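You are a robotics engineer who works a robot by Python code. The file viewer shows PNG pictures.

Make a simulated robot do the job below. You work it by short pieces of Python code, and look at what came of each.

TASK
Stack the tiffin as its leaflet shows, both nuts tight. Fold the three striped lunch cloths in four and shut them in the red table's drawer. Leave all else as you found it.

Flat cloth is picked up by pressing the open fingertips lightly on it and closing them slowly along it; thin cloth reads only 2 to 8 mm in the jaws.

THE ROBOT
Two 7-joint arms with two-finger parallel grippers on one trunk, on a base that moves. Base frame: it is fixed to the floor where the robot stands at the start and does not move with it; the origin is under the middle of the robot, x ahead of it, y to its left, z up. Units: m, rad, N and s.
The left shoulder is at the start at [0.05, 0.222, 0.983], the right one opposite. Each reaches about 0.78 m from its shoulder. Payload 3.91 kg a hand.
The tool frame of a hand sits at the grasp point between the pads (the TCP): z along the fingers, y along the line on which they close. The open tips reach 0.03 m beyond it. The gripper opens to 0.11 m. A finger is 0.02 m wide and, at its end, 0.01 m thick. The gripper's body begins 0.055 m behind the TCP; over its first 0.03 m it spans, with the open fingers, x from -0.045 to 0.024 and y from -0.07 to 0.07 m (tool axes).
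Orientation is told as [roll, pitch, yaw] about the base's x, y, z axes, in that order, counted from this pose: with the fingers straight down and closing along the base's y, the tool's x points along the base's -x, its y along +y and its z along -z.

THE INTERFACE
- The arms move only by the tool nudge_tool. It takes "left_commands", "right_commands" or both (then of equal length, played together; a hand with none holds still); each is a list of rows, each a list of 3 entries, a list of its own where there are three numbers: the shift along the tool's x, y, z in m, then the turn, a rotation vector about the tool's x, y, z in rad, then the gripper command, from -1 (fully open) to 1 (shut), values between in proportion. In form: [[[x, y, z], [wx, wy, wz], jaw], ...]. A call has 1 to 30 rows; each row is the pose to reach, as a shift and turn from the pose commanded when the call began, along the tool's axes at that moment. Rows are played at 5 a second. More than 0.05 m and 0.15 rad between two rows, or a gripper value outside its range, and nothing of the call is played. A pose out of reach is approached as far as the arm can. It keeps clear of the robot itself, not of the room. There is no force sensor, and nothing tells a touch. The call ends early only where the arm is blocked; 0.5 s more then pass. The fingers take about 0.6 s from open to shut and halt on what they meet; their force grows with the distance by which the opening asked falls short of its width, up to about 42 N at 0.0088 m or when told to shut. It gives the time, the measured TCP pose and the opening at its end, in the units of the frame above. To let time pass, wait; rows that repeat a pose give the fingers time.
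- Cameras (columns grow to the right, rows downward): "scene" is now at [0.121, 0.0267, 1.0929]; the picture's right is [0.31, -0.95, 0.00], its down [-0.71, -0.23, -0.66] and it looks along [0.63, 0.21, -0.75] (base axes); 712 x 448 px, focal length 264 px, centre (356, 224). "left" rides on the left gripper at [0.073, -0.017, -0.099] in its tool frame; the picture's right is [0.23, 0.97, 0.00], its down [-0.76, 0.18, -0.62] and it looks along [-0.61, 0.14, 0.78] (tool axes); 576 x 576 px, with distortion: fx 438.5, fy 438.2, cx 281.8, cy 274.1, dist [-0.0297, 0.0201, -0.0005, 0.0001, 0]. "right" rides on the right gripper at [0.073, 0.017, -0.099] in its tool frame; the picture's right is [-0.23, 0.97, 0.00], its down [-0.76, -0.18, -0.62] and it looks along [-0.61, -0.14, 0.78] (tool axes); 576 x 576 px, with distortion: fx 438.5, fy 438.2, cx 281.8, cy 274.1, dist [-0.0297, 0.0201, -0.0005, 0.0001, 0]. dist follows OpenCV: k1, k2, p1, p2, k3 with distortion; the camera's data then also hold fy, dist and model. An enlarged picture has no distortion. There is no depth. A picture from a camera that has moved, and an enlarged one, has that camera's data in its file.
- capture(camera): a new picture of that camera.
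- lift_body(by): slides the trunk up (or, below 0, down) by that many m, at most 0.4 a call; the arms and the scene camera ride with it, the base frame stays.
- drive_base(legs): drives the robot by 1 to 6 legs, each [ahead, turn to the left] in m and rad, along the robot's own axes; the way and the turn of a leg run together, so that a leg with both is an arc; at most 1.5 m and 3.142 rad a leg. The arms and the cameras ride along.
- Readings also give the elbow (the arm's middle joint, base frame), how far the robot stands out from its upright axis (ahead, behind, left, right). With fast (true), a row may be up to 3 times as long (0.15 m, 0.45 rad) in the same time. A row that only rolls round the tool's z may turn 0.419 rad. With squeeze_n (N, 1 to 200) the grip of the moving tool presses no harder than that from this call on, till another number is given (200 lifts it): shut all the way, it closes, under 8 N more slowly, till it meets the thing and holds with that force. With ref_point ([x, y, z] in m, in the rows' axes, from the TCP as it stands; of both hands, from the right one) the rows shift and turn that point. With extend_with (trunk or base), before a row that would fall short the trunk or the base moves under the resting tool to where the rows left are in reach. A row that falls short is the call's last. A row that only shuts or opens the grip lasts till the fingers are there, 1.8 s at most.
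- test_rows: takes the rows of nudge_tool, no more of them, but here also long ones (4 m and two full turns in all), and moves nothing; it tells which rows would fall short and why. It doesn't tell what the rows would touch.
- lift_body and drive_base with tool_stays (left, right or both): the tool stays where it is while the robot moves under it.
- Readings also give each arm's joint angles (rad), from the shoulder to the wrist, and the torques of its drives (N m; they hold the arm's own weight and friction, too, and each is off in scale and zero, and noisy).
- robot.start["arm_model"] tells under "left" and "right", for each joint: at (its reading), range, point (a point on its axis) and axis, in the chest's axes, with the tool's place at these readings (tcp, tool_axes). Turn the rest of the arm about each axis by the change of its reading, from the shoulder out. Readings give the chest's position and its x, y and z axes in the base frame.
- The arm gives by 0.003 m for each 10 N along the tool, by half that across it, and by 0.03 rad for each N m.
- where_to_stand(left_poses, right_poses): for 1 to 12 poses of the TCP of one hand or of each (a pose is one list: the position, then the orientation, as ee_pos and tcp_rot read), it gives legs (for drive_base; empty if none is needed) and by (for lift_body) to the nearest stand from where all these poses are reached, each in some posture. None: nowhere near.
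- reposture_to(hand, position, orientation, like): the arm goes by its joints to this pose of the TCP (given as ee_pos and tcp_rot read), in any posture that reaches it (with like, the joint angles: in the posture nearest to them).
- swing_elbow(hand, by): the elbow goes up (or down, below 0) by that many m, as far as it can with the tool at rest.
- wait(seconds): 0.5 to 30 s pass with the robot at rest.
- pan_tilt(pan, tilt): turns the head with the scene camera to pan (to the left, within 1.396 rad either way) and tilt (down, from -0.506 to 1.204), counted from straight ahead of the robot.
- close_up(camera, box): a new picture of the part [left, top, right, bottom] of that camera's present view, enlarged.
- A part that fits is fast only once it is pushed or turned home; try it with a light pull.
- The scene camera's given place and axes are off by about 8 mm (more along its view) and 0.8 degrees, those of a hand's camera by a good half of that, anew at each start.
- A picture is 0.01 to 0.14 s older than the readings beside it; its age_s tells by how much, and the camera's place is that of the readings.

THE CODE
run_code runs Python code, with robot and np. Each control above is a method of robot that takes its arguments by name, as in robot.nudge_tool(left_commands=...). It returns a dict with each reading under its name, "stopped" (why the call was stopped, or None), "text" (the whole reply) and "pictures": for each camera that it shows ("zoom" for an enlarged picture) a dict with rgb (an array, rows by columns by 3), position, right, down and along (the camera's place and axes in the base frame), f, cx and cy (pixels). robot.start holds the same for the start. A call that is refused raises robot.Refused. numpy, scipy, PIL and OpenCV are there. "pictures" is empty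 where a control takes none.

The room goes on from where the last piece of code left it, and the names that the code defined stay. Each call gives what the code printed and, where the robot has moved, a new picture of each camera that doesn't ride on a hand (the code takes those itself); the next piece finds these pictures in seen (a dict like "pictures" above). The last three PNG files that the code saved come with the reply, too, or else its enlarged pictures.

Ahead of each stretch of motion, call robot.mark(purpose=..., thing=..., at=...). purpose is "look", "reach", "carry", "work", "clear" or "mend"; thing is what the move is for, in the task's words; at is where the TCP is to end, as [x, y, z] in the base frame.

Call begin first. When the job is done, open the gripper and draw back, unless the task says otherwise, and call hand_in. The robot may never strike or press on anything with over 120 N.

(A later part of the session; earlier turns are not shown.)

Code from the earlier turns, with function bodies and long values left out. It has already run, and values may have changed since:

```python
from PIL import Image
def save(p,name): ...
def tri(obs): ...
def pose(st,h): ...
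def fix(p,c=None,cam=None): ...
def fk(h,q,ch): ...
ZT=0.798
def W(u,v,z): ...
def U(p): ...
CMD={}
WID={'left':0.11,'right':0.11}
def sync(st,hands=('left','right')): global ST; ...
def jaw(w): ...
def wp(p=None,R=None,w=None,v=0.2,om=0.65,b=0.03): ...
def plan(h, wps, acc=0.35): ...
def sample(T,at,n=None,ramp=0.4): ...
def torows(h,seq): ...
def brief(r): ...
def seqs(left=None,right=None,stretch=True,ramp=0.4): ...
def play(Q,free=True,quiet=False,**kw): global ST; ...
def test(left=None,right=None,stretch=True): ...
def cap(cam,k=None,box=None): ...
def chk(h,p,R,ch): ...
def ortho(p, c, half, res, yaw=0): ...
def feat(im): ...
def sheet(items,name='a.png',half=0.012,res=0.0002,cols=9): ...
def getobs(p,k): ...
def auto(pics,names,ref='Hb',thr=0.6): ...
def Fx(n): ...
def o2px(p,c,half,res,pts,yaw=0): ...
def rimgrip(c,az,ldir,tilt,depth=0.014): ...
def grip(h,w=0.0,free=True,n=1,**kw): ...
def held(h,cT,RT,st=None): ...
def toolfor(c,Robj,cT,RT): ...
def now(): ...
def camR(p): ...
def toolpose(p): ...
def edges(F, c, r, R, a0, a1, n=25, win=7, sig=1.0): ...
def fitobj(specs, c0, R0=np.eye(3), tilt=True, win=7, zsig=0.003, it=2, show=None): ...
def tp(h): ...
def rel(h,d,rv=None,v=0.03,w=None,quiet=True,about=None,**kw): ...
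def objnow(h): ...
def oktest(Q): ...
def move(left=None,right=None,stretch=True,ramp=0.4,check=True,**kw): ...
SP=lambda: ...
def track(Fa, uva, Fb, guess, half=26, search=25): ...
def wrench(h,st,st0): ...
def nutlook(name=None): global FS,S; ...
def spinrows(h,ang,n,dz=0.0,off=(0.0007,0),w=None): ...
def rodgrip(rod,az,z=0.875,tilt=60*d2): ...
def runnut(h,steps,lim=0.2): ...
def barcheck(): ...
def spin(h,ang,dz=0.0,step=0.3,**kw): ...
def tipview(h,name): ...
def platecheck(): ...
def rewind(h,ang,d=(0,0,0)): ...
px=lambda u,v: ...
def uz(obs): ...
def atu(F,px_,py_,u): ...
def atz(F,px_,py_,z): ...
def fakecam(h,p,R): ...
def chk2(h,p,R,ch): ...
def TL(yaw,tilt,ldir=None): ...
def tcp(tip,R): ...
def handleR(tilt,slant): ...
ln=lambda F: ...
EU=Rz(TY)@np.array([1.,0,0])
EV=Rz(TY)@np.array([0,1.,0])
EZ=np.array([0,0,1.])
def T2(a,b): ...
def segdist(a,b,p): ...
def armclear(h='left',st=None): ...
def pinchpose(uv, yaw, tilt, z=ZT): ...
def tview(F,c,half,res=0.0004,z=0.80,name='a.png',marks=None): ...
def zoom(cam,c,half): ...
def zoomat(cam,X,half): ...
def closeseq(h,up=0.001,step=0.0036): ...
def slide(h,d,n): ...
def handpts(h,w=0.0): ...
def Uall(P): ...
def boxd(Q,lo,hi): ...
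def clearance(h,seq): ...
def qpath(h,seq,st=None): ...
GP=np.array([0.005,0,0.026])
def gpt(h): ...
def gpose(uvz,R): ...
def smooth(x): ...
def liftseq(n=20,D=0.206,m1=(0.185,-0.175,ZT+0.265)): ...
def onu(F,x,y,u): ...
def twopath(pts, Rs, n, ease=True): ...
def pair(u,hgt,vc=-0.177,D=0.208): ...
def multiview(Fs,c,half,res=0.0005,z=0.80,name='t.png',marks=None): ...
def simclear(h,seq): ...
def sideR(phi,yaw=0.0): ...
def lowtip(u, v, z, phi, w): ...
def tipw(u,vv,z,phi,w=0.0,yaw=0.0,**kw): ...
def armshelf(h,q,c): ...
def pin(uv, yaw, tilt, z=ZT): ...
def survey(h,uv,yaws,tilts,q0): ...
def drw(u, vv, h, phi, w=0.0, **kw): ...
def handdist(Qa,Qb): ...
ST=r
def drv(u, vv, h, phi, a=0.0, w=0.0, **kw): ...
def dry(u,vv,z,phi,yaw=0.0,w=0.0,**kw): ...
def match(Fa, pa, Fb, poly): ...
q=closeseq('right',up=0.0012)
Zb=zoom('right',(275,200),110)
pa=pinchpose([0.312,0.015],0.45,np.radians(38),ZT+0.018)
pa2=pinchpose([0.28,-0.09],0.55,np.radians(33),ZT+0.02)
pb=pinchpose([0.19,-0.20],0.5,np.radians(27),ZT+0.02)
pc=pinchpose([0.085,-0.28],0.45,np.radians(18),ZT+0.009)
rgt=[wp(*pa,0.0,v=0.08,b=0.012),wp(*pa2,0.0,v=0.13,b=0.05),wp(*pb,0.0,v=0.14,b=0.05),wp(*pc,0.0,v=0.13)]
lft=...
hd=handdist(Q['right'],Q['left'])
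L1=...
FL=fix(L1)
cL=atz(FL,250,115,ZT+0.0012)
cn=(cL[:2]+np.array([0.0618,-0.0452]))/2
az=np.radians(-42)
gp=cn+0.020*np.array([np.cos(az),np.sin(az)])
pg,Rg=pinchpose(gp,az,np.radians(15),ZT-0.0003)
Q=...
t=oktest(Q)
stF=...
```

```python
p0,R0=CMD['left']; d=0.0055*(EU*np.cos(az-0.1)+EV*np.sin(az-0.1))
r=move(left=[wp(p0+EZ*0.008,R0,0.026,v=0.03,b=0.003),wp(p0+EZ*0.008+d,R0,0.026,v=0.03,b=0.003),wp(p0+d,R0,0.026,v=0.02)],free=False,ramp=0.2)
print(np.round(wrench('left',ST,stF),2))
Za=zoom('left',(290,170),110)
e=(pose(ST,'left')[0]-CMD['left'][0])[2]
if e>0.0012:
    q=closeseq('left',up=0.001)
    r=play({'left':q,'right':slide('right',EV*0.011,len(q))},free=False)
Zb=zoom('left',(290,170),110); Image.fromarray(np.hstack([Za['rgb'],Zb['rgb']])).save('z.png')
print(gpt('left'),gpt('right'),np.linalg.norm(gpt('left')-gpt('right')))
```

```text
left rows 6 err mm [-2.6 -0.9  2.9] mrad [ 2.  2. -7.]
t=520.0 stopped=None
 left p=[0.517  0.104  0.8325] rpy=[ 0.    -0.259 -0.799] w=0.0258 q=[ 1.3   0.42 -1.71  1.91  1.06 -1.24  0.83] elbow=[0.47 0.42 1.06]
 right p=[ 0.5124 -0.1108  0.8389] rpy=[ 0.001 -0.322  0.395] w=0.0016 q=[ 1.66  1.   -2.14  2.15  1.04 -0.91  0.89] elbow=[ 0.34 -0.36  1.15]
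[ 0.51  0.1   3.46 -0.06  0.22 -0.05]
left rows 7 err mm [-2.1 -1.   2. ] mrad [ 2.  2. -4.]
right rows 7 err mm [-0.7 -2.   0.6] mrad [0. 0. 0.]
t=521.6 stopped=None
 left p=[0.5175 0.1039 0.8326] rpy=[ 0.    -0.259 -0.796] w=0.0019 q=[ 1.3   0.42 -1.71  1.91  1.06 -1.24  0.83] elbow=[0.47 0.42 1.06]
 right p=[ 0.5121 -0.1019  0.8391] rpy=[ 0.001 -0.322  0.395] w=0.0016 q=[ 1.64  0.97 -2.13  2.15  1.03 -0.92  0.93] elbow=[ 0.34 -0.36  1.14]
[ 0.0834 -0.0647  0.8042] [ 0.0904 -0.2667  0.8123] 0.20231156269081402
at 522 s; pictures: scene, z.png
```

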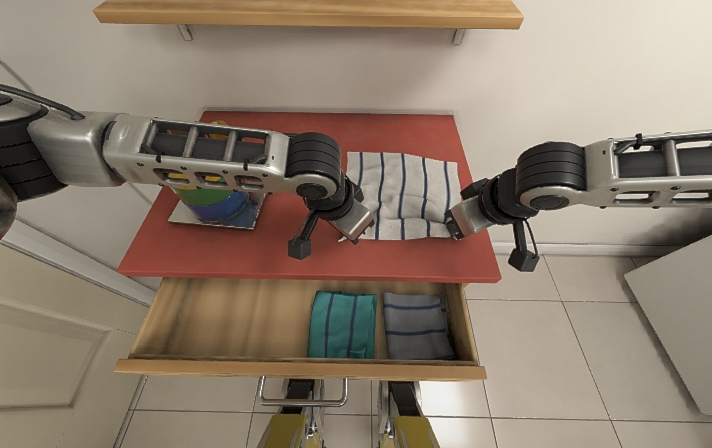

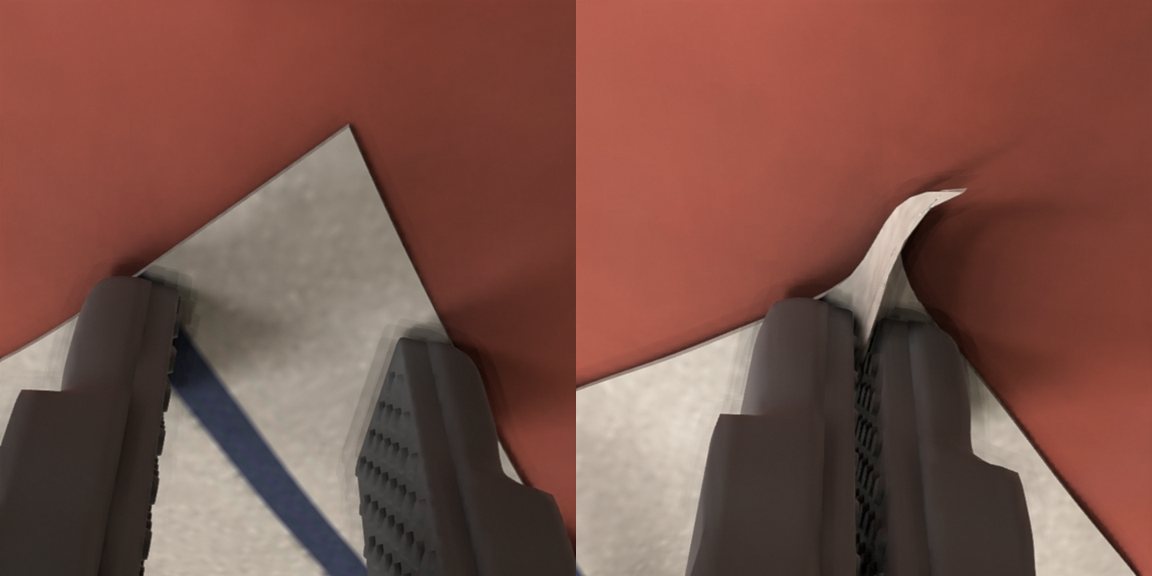

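```python
VC=-0.227; DD=0.204
Q=twopath([((0.078,-0.08,ZT+0.09),(0.082,-0.283,ZT+0.09)),pair(0.025,0.262,VC,DD)],(TL(-0.75,0),TL(0.5,0)),14)
for h in Q: print(h,clearance(h,Q[h]),qpath(h,Q[h]),min(simclear(h,Q[h])))
t=oktest(Q); print(t)
if 'short' not in t:
    robot.mark(purpose='work',thing='white striped lunch cloth',at=Q['right'][-1][0].tolist())
    r=play(Q)
    L1=cap('left'); R1c=cap('right'); Image.fromarray(np.hstack([L1['rgb'],R1c['rgb']])).save('h.png')
    S1=cap('scene',2,[330,60,686,290]); save(S1,'s.png')
```

```text
left {'shelf': 0.176, 'tiffin': 0.094, 'table': 0.084, 'wall': 0.315, 'front': 0.147} maxe=0.0000 qmin=[ 1.31  0.08 -1.71  1.7   1.07 -1.8   0.83] qmax=[ 1.77  0.43 -1.32  1.92  1.81 -1.25  0.92] end=[ 1.77  0.08 -1.32  1.7   1.81 -1.8   0.92] 0.075
right {'shelf': 0.187, 'tiffin': 0.304, 'table': 0.089, 'wall': 0.325, 'front': 0.143} maxe=0.0001 qmin=[ 1.66  0.97 -2.13  2.15  1.05 -1.7   0.51] qmax=[ 2.27  1.12 -1.87  2.21  2.   -0.93  0.92] end=[ 2.27  1.12 -1.87  2.15  2.   -1.7   0.51] 0.351
every row is in reach
left rows 14 err mm [-0.3 -0.9  0.6] mrad [ 4.  5. -6.]
right rows 14 err mm [0.3 0.8 1. ] mrad [-0.  5. -4.]
t=524.9 stopped=None
 left p=[0.4622 0.0422 1.0866] rpy=[-0.001  0.006 -0.815] w=0.0018 q=[ 1.82  0.09 -1.38  1.7   1.85 -1.75  0.9 ] elbow=[0.48 0.32 1.22]
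 right p=[ 0.4519 -0.154   1.087 ] rpy=[0.002 0.005 0.437] w=0.0016 q=[ 2.25  1.12 -1.85  2.14  2.   -1.7   0.52] elbow=[ 0.27 -0.38  1.23]
at 525 s; pictures: scene, h.png, s.png
```

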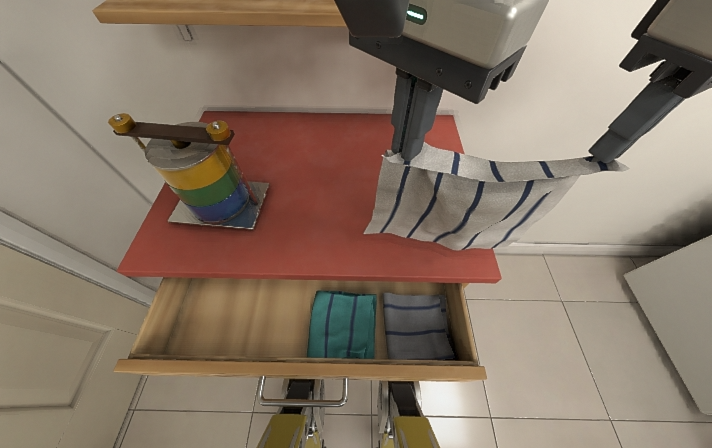

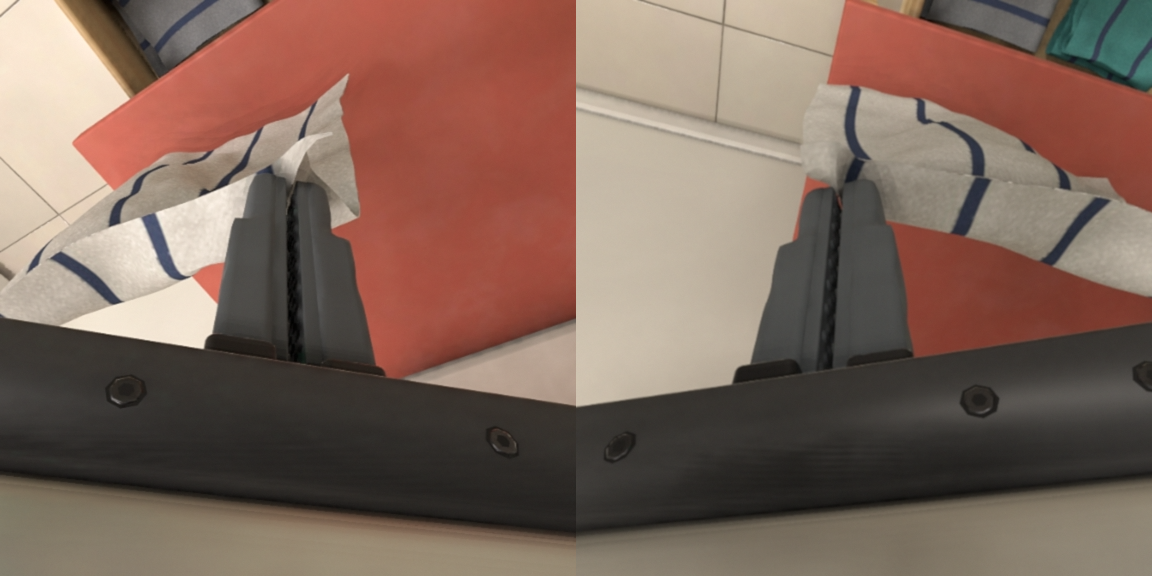

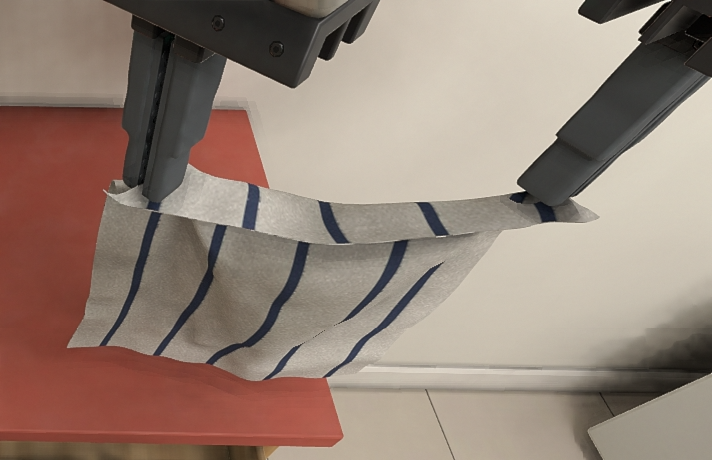

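```python
ZS=zoom('scene',(590,175),45); save(ZS,'z2.png')
ZR=zoom('right',(275,155),90); save(ZR,'z.png')
FS=fix(S1); FL=fix(L1); FR=fix(R1c)
X,e=tri([(FS,67,347),(FL,349,73)]); print('low left',np.round(U(X),4),e)
X,e=tri([(FS,345,367),(FR,820-576,85)]); print('low right',np.round(U(X),4),e)
X,e=tri([(FS,326,377),(FR,853-576,87)]); print('5th stripe end',np.round(U(X),4),e)
X,e=tri([(FS,266,380),(FR,920-576,99)]); print('4th stripe end',np.round(U(X),4),e)
X,e=tri([(FS,102,345),(FL,315,103)]); print('1st stripe end',np.round(U(X),4),e)
```

```text
low left [ 0.0653 -0.0944  0.8355] [0.0001, 0.0001]
low right [ 0.0577 -0.3441  0.8219] [0.0002, 0.0002]
5th stripe end [ 0.0477 -0.3203  0.8274] [0.0031, 0.0031]
4th stripe end [ 0.0427 -0.2669  0.828 ] [0.0026, 0.0026]
1st stripe end [ 0.0757 -0.1272  0.8229] [0.0005, 0.0005]
at 526 s; pictures: z2.png, z.png
```

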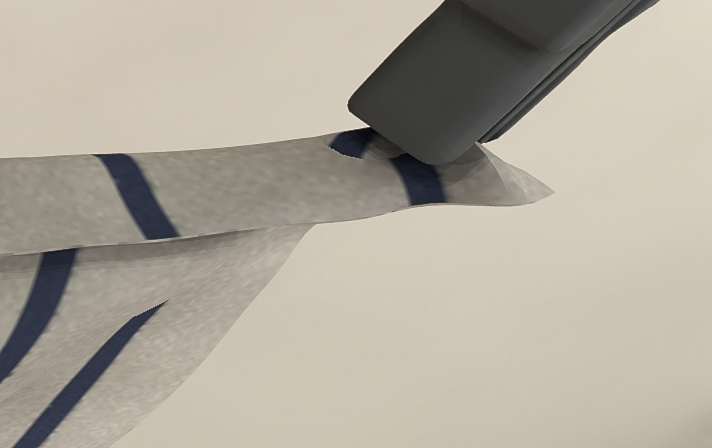

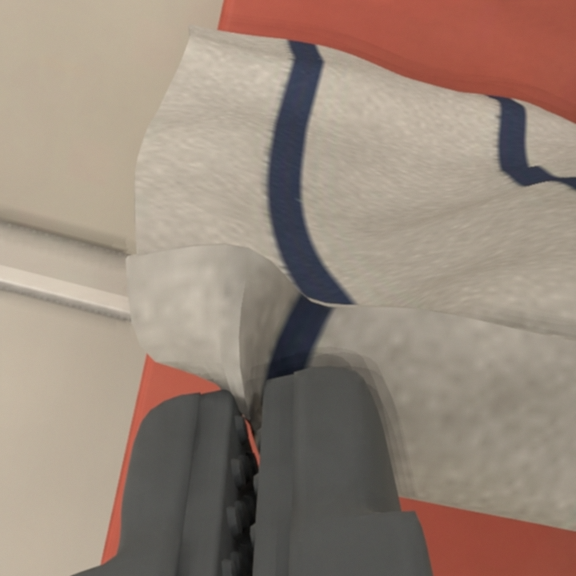

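```python
VC=-0.235
Q=twopath([pair(0.035,0.24,VC,DD),pair(0.085,0.208,VC,DD),pair(0.187,0.118,VC,DD)],(TL(-0.75,0),TL(0.5,0)),14)
for h in Q: print(h,clearance(h,Q[h]),qpath(h,Q[h]),min(simclear(h,Q[h])))
t=oktest(Q); print(t)
if 'short' not in t:
    robot.mark(purpose='work',thing='white striped lunch cloth',at=Q['right'][-1][0].tolist())
    r=play(Q)
    L1=cap('left'); R1c=cap('right'); Image.fromarray(np.hstack([L1['rgb'],R1c['rgb']])).save('h.png')
    S1=cap('scene',3,[320,100,557,290]); save(S1,'s.png')
    multiview([fix(S1),fix(R1c)],(0.12,-0.23),(0.09,0.16),0.0004)
```

```text
left {'shelf': 0.054, 'tiffin': 0.166, 'table': 0.199, 'wall': 0.196, 'front': 0.302} maxe=0.0001 qmin=[ 1.57 -0.05 -1.6   1.05  1.58 -1.75  0.35] qmax=[ 1.82  0.09 -1.38  1.69  1.85 -1.54  0.89] end=[ 1.57 -0.05 -1.6   1.05  1.58 -1.54  0.35] 0.125
right {'shelf': 0.06, 'tiffin': 0.356, 'table': 0.199, 'wall': 0.203, 'front': 0.306} maxe=0.0002 qmin=[ 1.83  0.8  -1.99  1.55  1.76 -1.7   0.19] qmax=[ 2.24  1.14 -1.85  2.14  1.99 -1.35  0.51] end=[ 1.83  0.8  -1.99  1.55  1.76 -1.35  0.19] 0.395
every row is in reach
left rows 14 err mm [-1.  -0.3 -0.4] mrad [ 3.  3. -3.]
right rows 14 err mm [ 0.5 -0.6  0.2] mrad [-1.  0.  3.]
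t=529.4 stopped=None
 left p=[0.6228 0.0253 0.9416] rpy=[ 0.     0.004 -0.812] w=0.0018 q=[ 1.56 -0.06 -1.59  1.04  1.57 -1.55  0.35] elbow=[0.49 0.28 1.14]
 right p=[ 0.6133 -0.1729  0.9422] rpy=[-0.001  0.001  0.444] w=0.0016 q=[ 1.83  0.8  -1.99  1.54  1.76 -1.35  0.18] elbow=[ 0.37 -0.32  1.19]
at 529 s; pictures: scene, h.png, s.png, t.png
```

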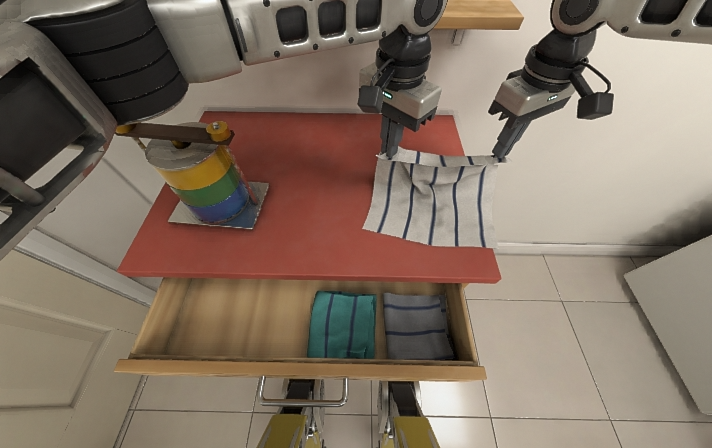

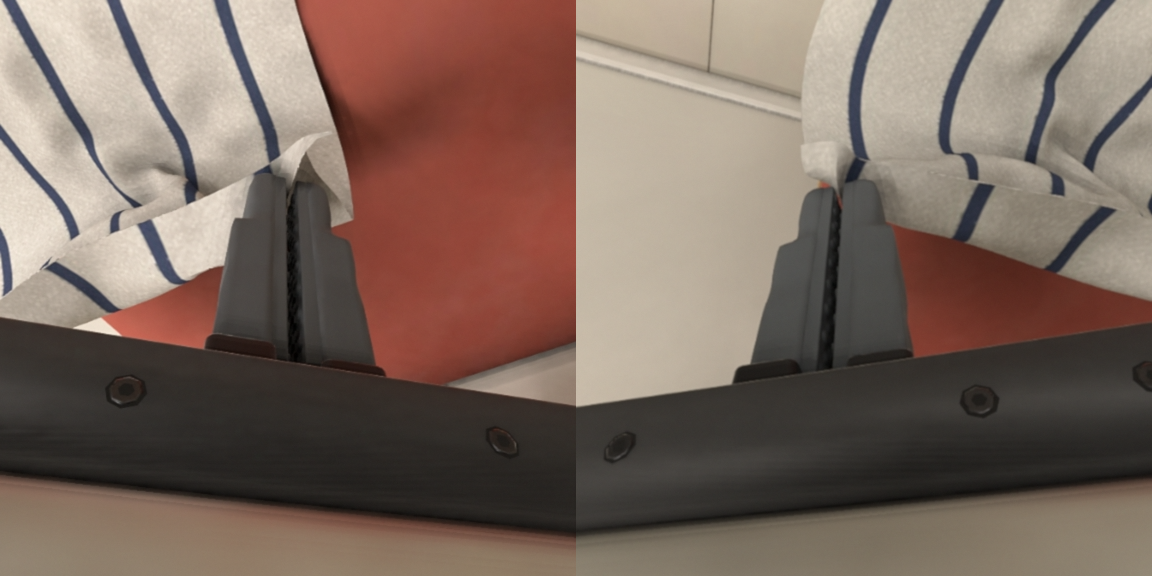

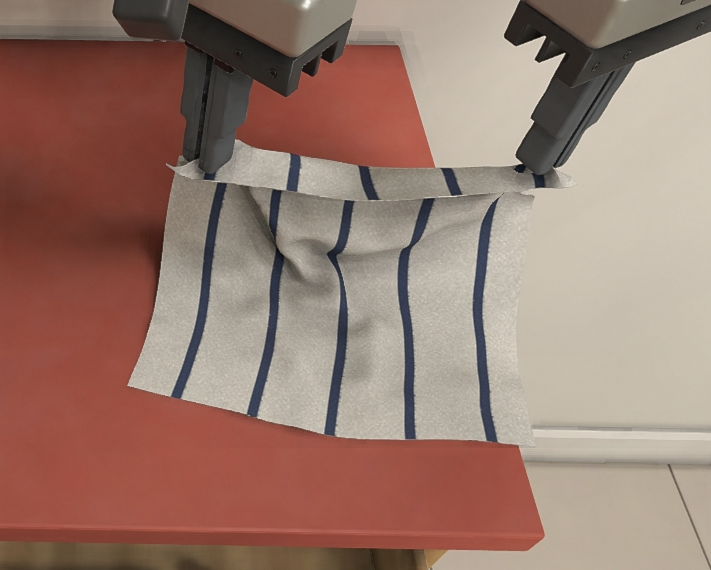

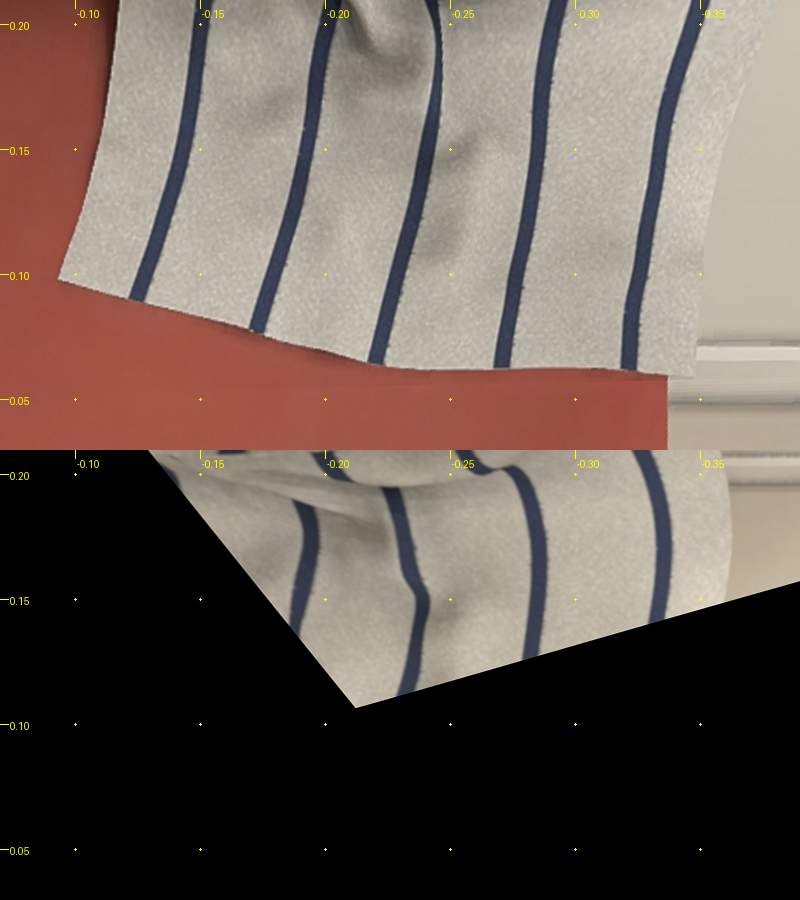

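```python
a,b=gpt('left'),gpt('right')
Q=twopath([((a[0]+0.004,a[1],a[2]-0.004),(b[0]+0.022,b[1]+0.0015,b[2]+0.013))],(TL(-0.7,np.radians(-8)),TL(0.55,0)),6)
for h in Q: print(h,clearance(h,Q[h]),qpath(h,Q[h]))
t=oktest(Q); print(t)
if 'short' not in t:
    r=play(Q)
    L1=cap('left'); R1c=cap('right')
    S1=cap('scene',3,[320,100,557,290]); save(S1,'s.png')
    multiview([fix(S1)],(0.14,-0.23),(0.1,0.16),0.0004)
```

```text
left {'shelf': 0.05, 'tiffin': 0.168, 'table': 0.187, 'wall': 0.182, 'front': 0.332} maxe=0.0001 qmin=[ 1.55 -0.21 -1.61  0.74  1.57 -1.67  0.25] qmax=[ 1.55 -0.07 -1.59  1.02  1.61 -1.56  0.34] end=[ 1.55 -0.21 -1.61  0.74  1.61 -1.67  0.25]
right {'shelf': 0.033, 'tiffin': 0.357, 'table': 0.2, 'wall': 0.178, 'front': 0.336} maxe=0.0001 qmin=[ 1.82  0.74 -1.99  1.42  1.76 -1.38  0.08] qmax=[ 1.83  0.79 -1.97  1.53  1.79 -1.35  0.18] end=[ 1.82  0.74 -1.97  1.42  1.79 -1.38  0.08]
every row is in reach
left rows 6 err mm [ 1.1  0.2 -0.7] mrad [-3. -3. -0.]
right rows 6 err mm [-0.   0.1  1.4] mrad [-4.  1. -3.]
t=531.1 stopped=None
 left p=[0.6306 0.0231 0.936 ] rpy=[ 0.     0.135 -0.759] w=0.0018 q=[ 1.54 -0.2  -1.6   0.75  1.6  -1.66  0.25] elbow=[0.48 0.24 1.14]
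 right p=[ 0.6352 -0.1724  0.9566] rpy=[-0.003  0.003  0.488] w=0.0016 q=[ 1.83  0.74 -1.98  1.42  1.8  -1.38  0.08] elbow=[ 0.39 -0.31  1.2 ]
at 531 s; pictures: scene, s.png, t.png
```

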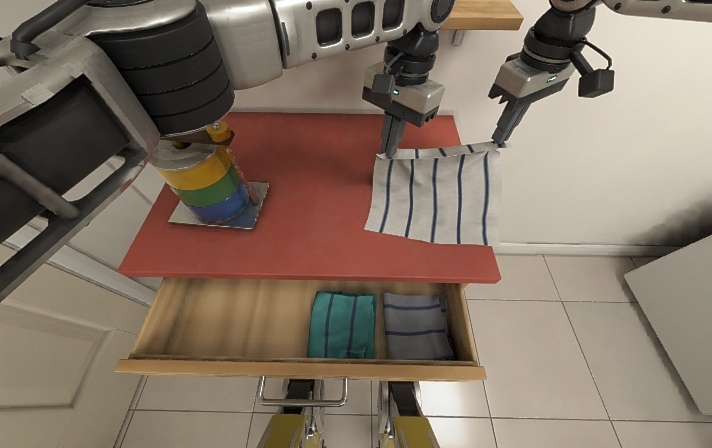

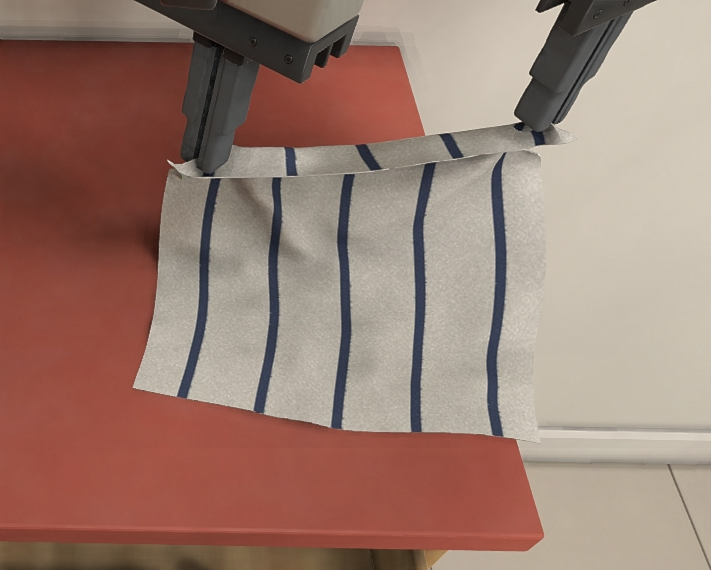

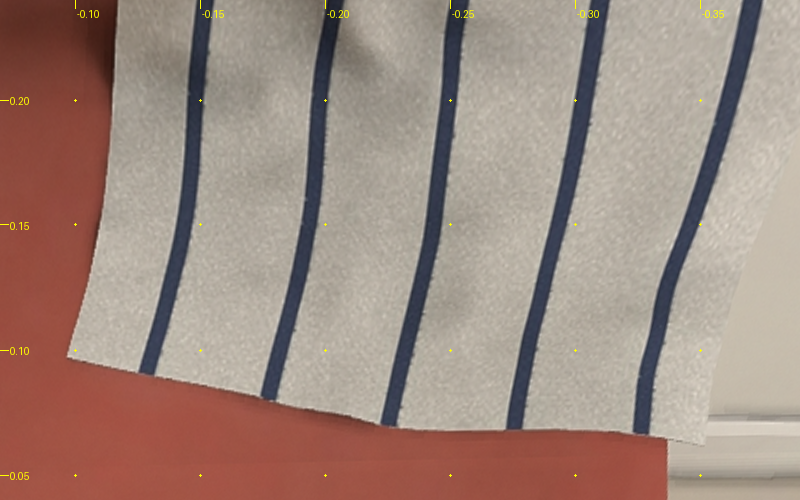

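```python
Q=twopath([((0.178,-0.135,ZT+0.09),(0.172,-0.339,ZT+0.097)),((0.148,-0.131,ZT+0.06),(0.125,-0.334,ZT+0.062)),((0.118,-0.1275,ZT+0.031),(0.083,-0.329,ZT+0.031))],(TL(-0.87,np.radians(10)),TL(0.33,np.radians(15))),11)
for h in Q: print(h,clearance(h,Q[h]),qpath(h,Q[h]),min(simclear(h,Q[h])))
print([round(float(np.linalg.norm((a[0]+a[1]@GP)-(b[0]+b[1]@GP))),3) for a,b in zip(Q['left'],Q['right'])])
t=oktest(Q); print(t)
if 'short' not in t:
    robot.mark(purpose='work',thing='white striped lunch cloth',at=Q['right'][-1][0].tolist())
    r=play(Q)
    L1=cap('left'); R1c=cap('right'); Image.fromarray(np.hstack([L1['rgb'],R1c['rgb']])).save('h.png')
    S1=zoom('scene',(435,210),62); save(S1,'s.png')
    multiview([S1,fix(L1),fix(R1c)],(0.14,-0.23),(0.095,0.16),0.0004)
```

```text
left {'shelf': 0.052, 'tiffin': 0.157, 'table': 0.107, 'wall': 0.183, 'front': 0.201} maxe=0.0001 qmin=[ 1.4  -0.2  -1.71  0.76  1.31 -1.65  0.25] qmax=[ 1.54  0.16 -1.6   1.57  1.6  -1.26  0.58] end=[ 1.4   0.16 -1.71  1.57  1.31 -1.26  0.58] 0.077
right {'shelf': 0.037, 'tiffin': 0.357, 'table': 0.104, 'wall': 0.182, 'front': 0.164} maxe=0.0001 qmin=[ 1.73  0.75 -2.15  1.45  1.17 -1.37  0.1 ] qmax=[ 1.83  1.15 -1.98  2.16  1.79 -0.98  0.8 ] end=[ 1.73  1.15 -2.15  2.16  1.17 -0.98  0.8 ] 0.397
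[0.205, 0.204, 0.204, 0.204, 0.204, 0.204, 0.204, 0.204, 0.204, 0.204, 0.205]
every row is in reach
left rows 11 err mm [-1.   0.7  0.9] mrad [1. 1. 2.]
right rows 11 err mm [-0.1  0.  -2.6] mrad [-3. -4.  5.]
t=533.8 stopped=None
 left p=[0.551  0.0391 0.8564] rpy=[ 0.    -0.173 -0.927] w=0.0018 q=[ 1.42  0.16 -1.72  1.57  1.32 -1.25  0.59] elbow=[0.49 0.35 1.1 ]
 right p=[ 0.503  -0.1608  0.8528] rpy=[-0.004 -0.265  0.277] w=0.0016 q=[ 1.69  1.15 -2.13  2.16  1.14 -0.98  0.8 ] elbow=[ 0.3  -0.38  1.15]
at 534 s; pictures: scene, h.png, s.png, t.png
```

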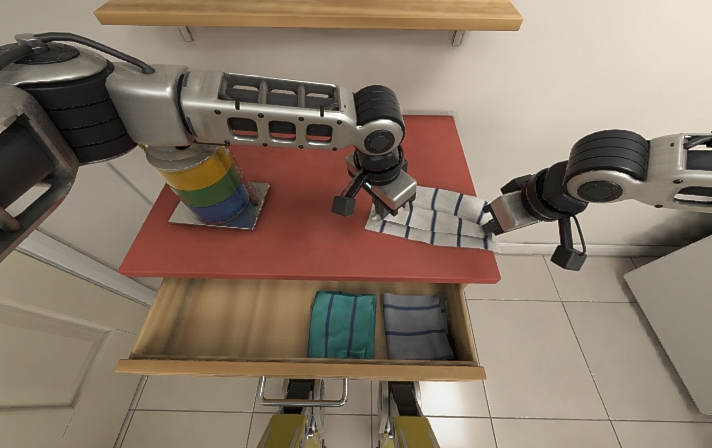

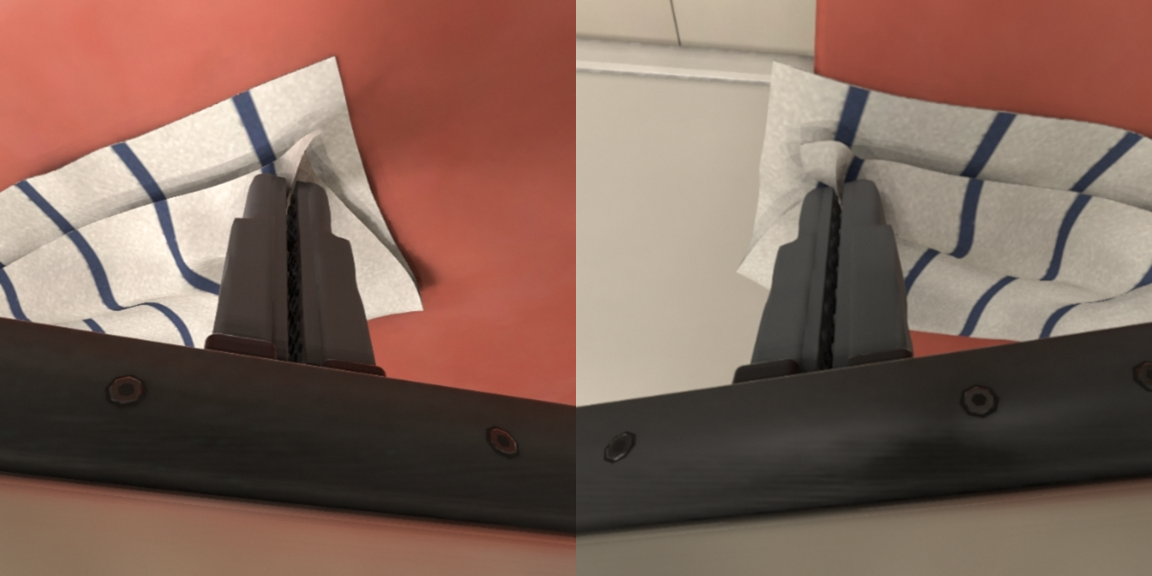

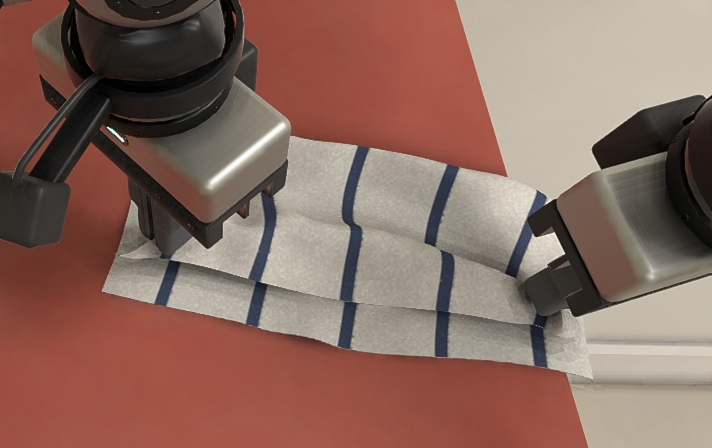

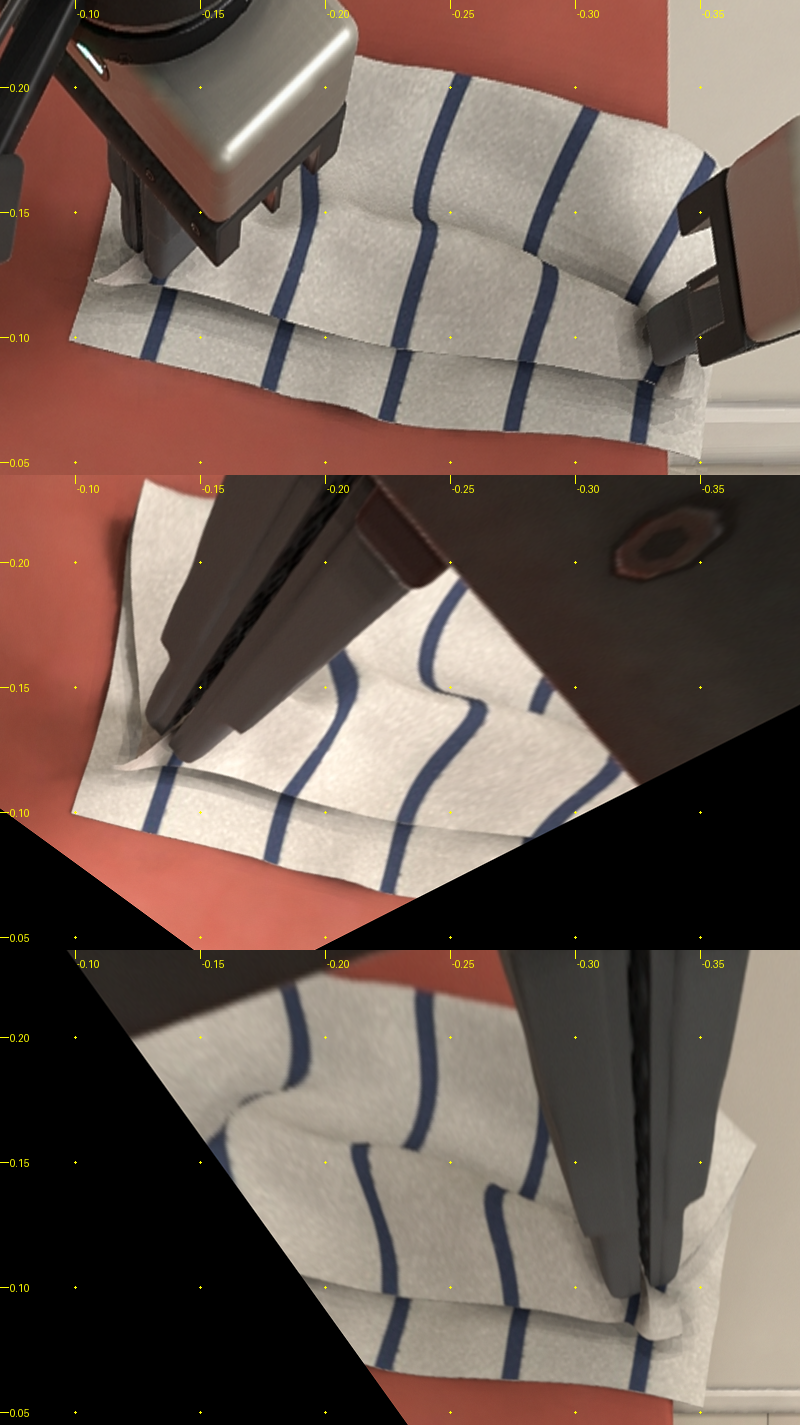

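```python
Q=twopath([((0.105,-0.1235,ZT+0.03),(0.064,-0.3305,ZT+0.03))],(TL(-0.87,np.radians(12)),TL(0.33,np.radians(17))),5)
r=play(Q)
L1=cap('left'); R1c=cap('right'); Image.fromarray(np.hstack([L1['rgb'],R1c['rgb']])).save('h.png')
S1=zoom('scene',(435,210),62)
multiview([S1,fix(R1c)],(0.135,-0.23),(0.1,0.16),0.0004)
```

```text
left rows 5 err mm [ 1.  -0.9 -0.5] mrad [ 3. -1.  1.]
right rows 5 err mm [0.8 0.2 0.3] mrad [7. 4. 3.]
t=535.1 stopped=None
 left p=[0.5397 0.043  0.854 ] rpy=[ 0.003 -0.208 -0.929] w=0.0018 q=[ 1.41  0.2  -1.73  1.66  1.26 -1.23  0.65] elbow=[0.49 0.36 1.09]
 right p=[ 0.484  -0.1613  0.8546] rpy=[ 0.008 -0.295  0.272] w=0.0016 q=[ 1.68  1.23 -2.13  2.25  1.07 -0.98  0.84] elbow=[ 0.27 -0.39  1.15]
at 535 s; pictures: scene, h.png, t.png
```

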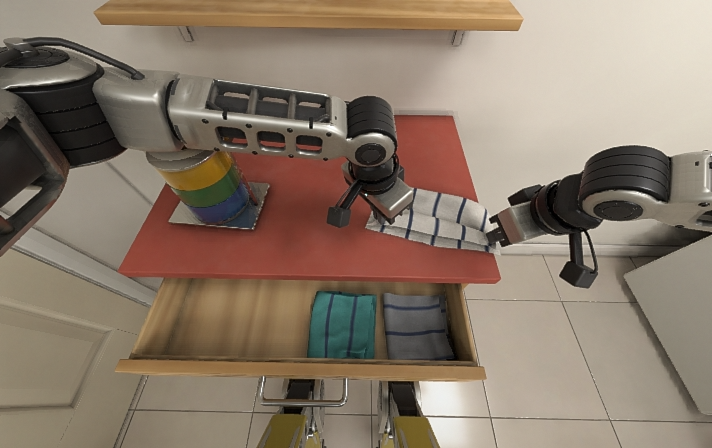

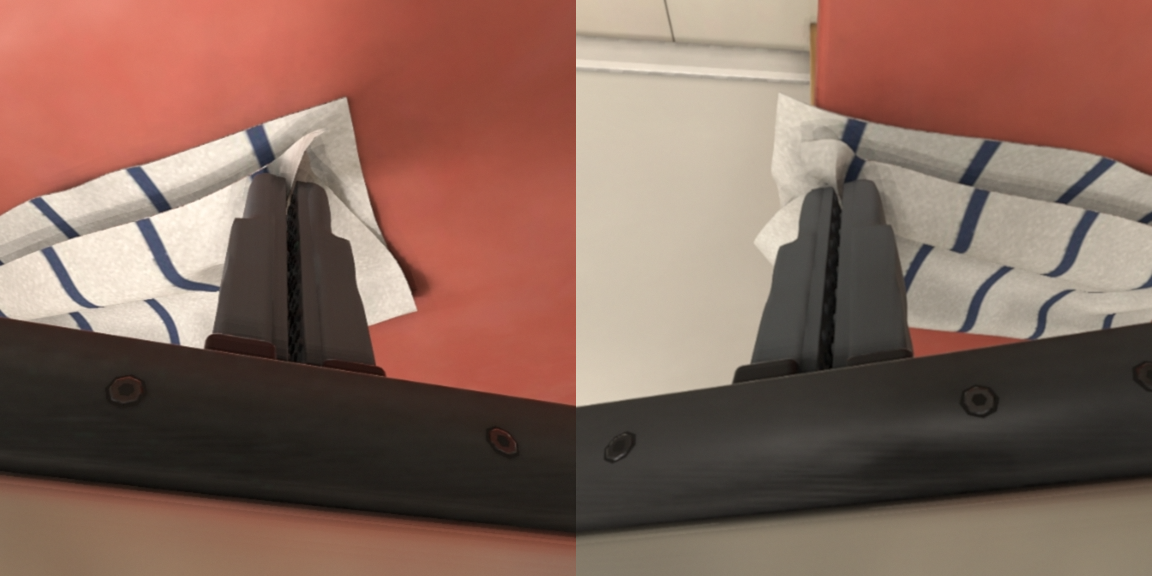

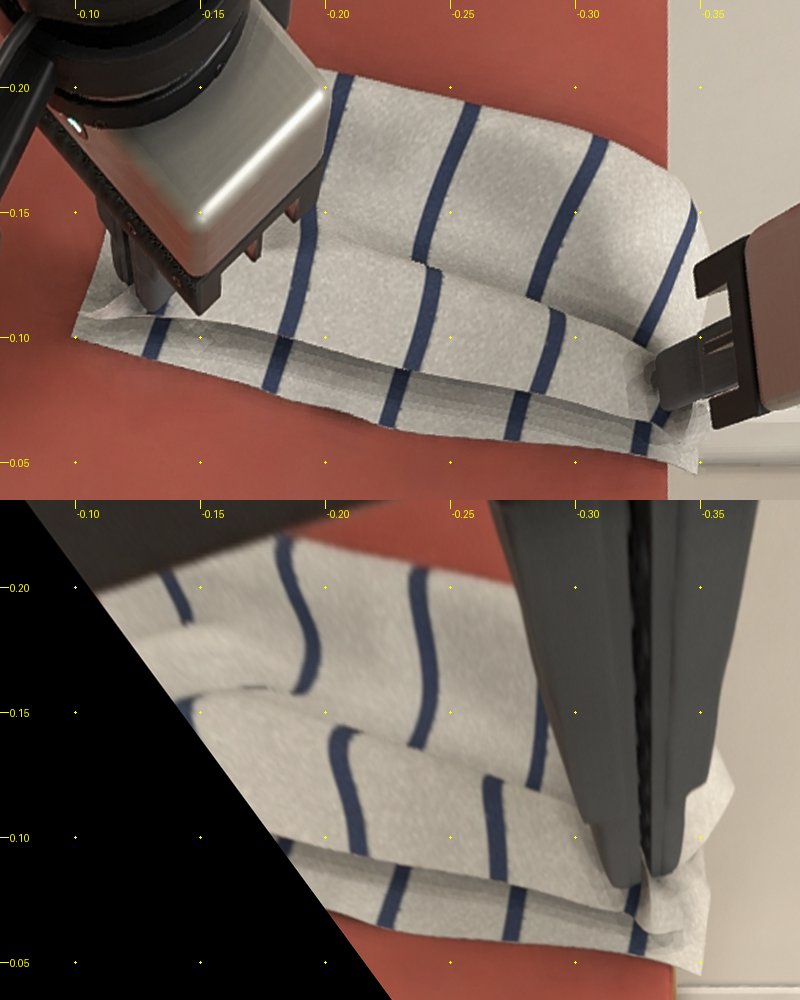

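```python
Q=twopath([((0.107,-0.1235,ZT+0.0092),(0.067,-0.3305,ZT+0.0098))],(TL(-0.87,np.radians(14)),TL(0.33,np.radians(20))),5)
for h in Q:
    p,R,w=Q[h][-1]; Q[h]+=[(p+EZ*0.0003*(i+1),R,w_) for i,w_ in enumerate((0.008,0.015,0.022,0.028))]
    p,R,w=Q[h][-1]; Q[h]+=[(p+EZ*0.006,R,w),(p+EZ*0.018,R,w),(p+EZ*0.03,R,w)]
t=oktest(Q); print(t)
if 'short' not in t:
    r=play(Q)
    L1=cap('left'); R1c=cap('right'); Image.fromarray(np.hstack([L1['rgb'],R1c['rgb']])).save('h.png')
    S1=zoom('scene',(435,210),62); save(S1,'s.png')
    multiview([S1,fix(R1c)],(0.135,-0.23),(0.1,0.16),0.0004)
```

```text
every row is in reach
left rows 12 err mm [-1.  -0.9  0.4] mrad [-8.  3.  5.]
right rows 12 err mm [-1.1 -0.6  0.3] mrad [-0. -5. -4.]
t=543.2 stopped=None
 left p=[0.5392 0.0437 0.8652] rpy=[-0.007 -0.249 -0.922] w=0.0279 q=[ 1.43  0.23 -1.73  1.71  1.26 -1.21  0.67] elbow=[0.49 0.36 1.1 ]
 right p=[ 0.4838 -0.1626  0.8654] rpy=[-0.002 -0.354  0.268] w=0.0283 q=[ 1.68  1.27 -2.11  2.29  1.01 -0.98  0.86] elbow=[ 0.26 -0.4   1.15]
at 543 s; pictures: scene, h.png, s.png, t.png
```

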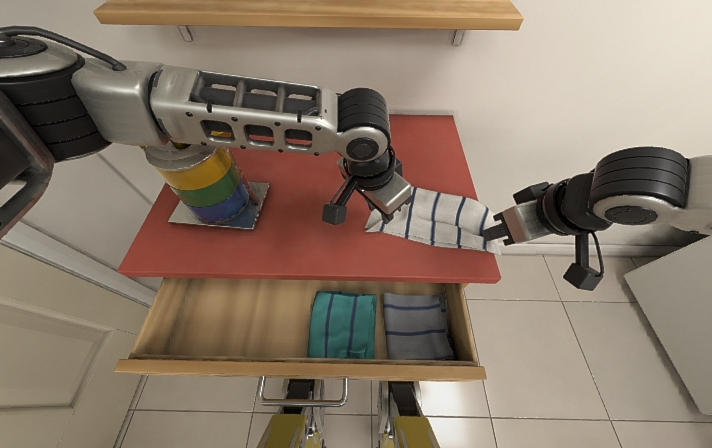

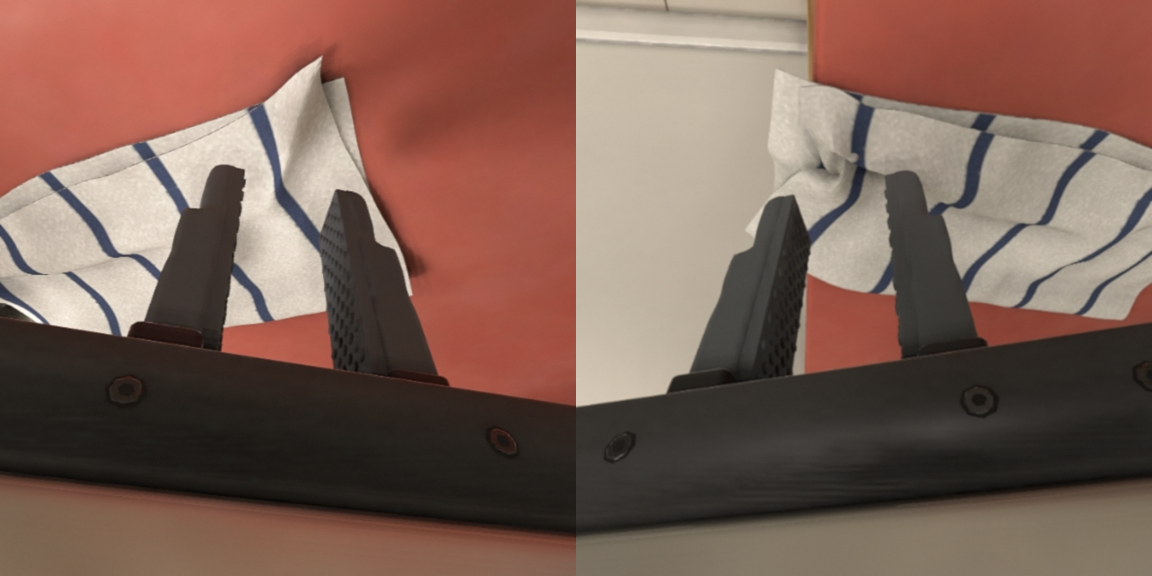

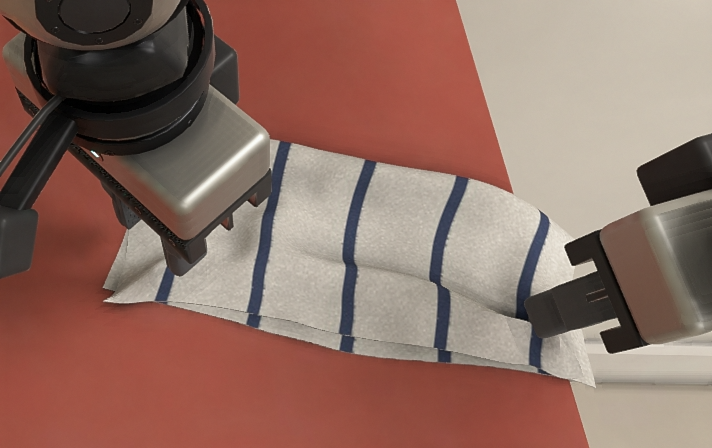

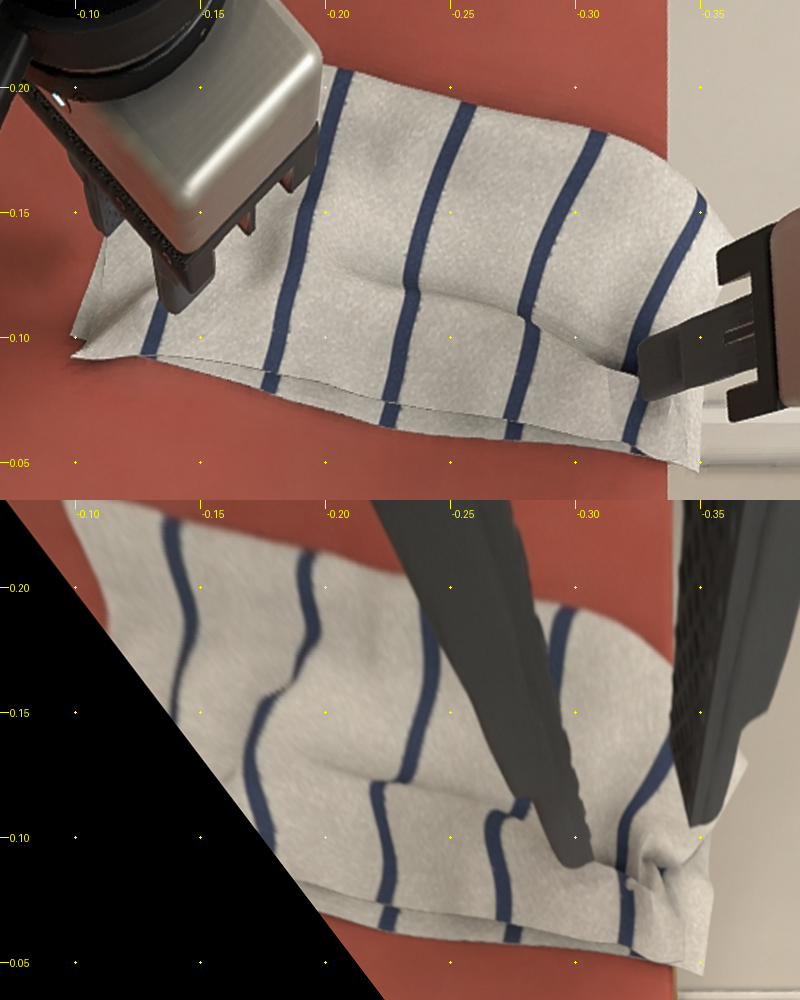

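```python
print(brief(ST))
for h in ('left','right'): print(h,U(CMD[h][0]),WID[h])
S0=fix(cap('scene')); save(S0,'s.png')
Sz=zoomat('scene',W(0.11,-0.24,0.80),60); save(Sz,'sz.png')
Fr=fix(cap('right')); Fl=fix(cap('left'))
Image.fromarray(np.hstack([Fl['rgb'],Fr['rgb']])).save('h.png')
```

```text
t=543.2 stopped=None
 left p=[0.5392 0.0437 0.8652] rpy=[-0.007 -0.249 -0.922] w=0.0279 q=[ 1.43  0.23 -1.73  1.71  1.26 -1.21  0.67] elbow=[0.49 0.36 1.1 ]
 right p=[ 0.4838 -0.1626  0.8654] rpy=[-0.002 -0.354  0.268] w=0.0283 q=[ 1.68  1.27 -2.11  2.29  1.01 -0.98  0.86] elbow=[ 0.26 -0.4   1.15]
left [ 0.1052 -0.1233  0.8652] 0.028
right [ 0.062  -0.3325  0.8654] 0.028
at 543 s; pictures: s.png, sz.png, h.png
```

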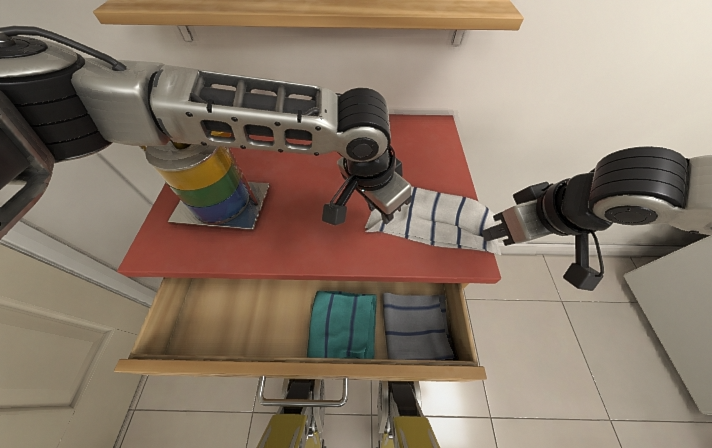

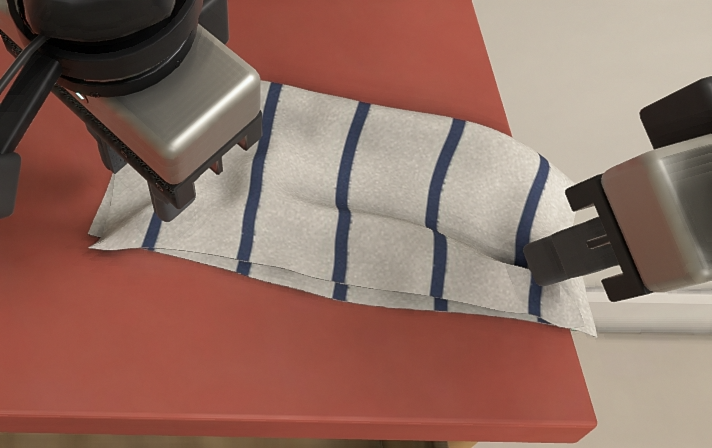

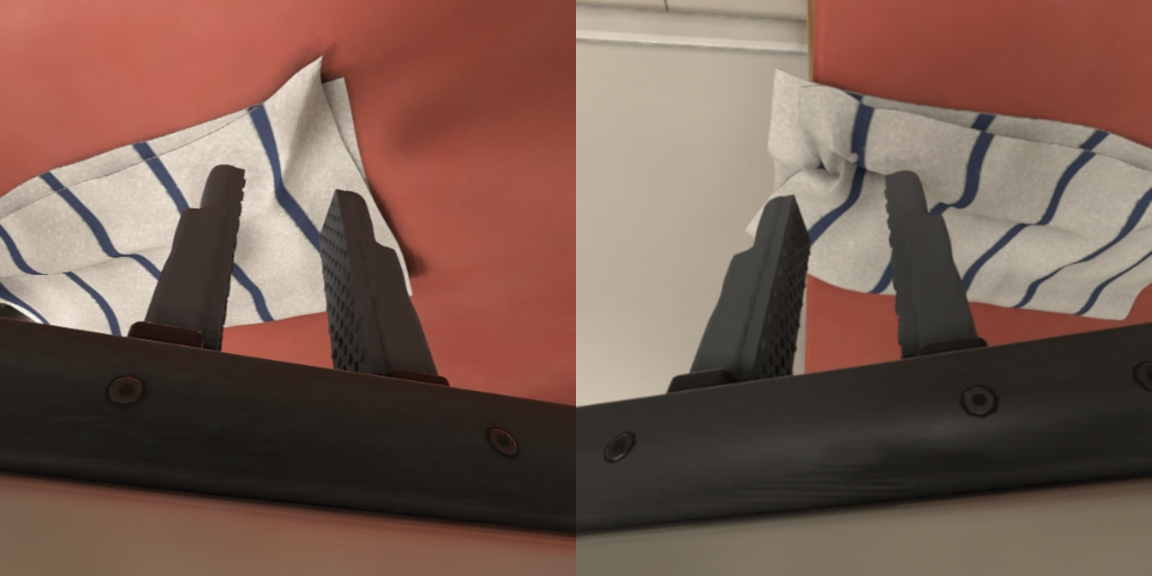

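```python
Zr=zoom('right',(290,180),130); save(Zr,'zr.png')
Zs=zoomat('scene',W(0.10,-0.335,0.80),38); save(Zs,'zs.png')
multiview([Sz,Fr,Fl],(0.12,-0.24),(0.12,0.17),res=0.0006,z=0.802,name='t.png')
```

```text
at 543 s; pictures: zr.png, zs.png, t.png
```

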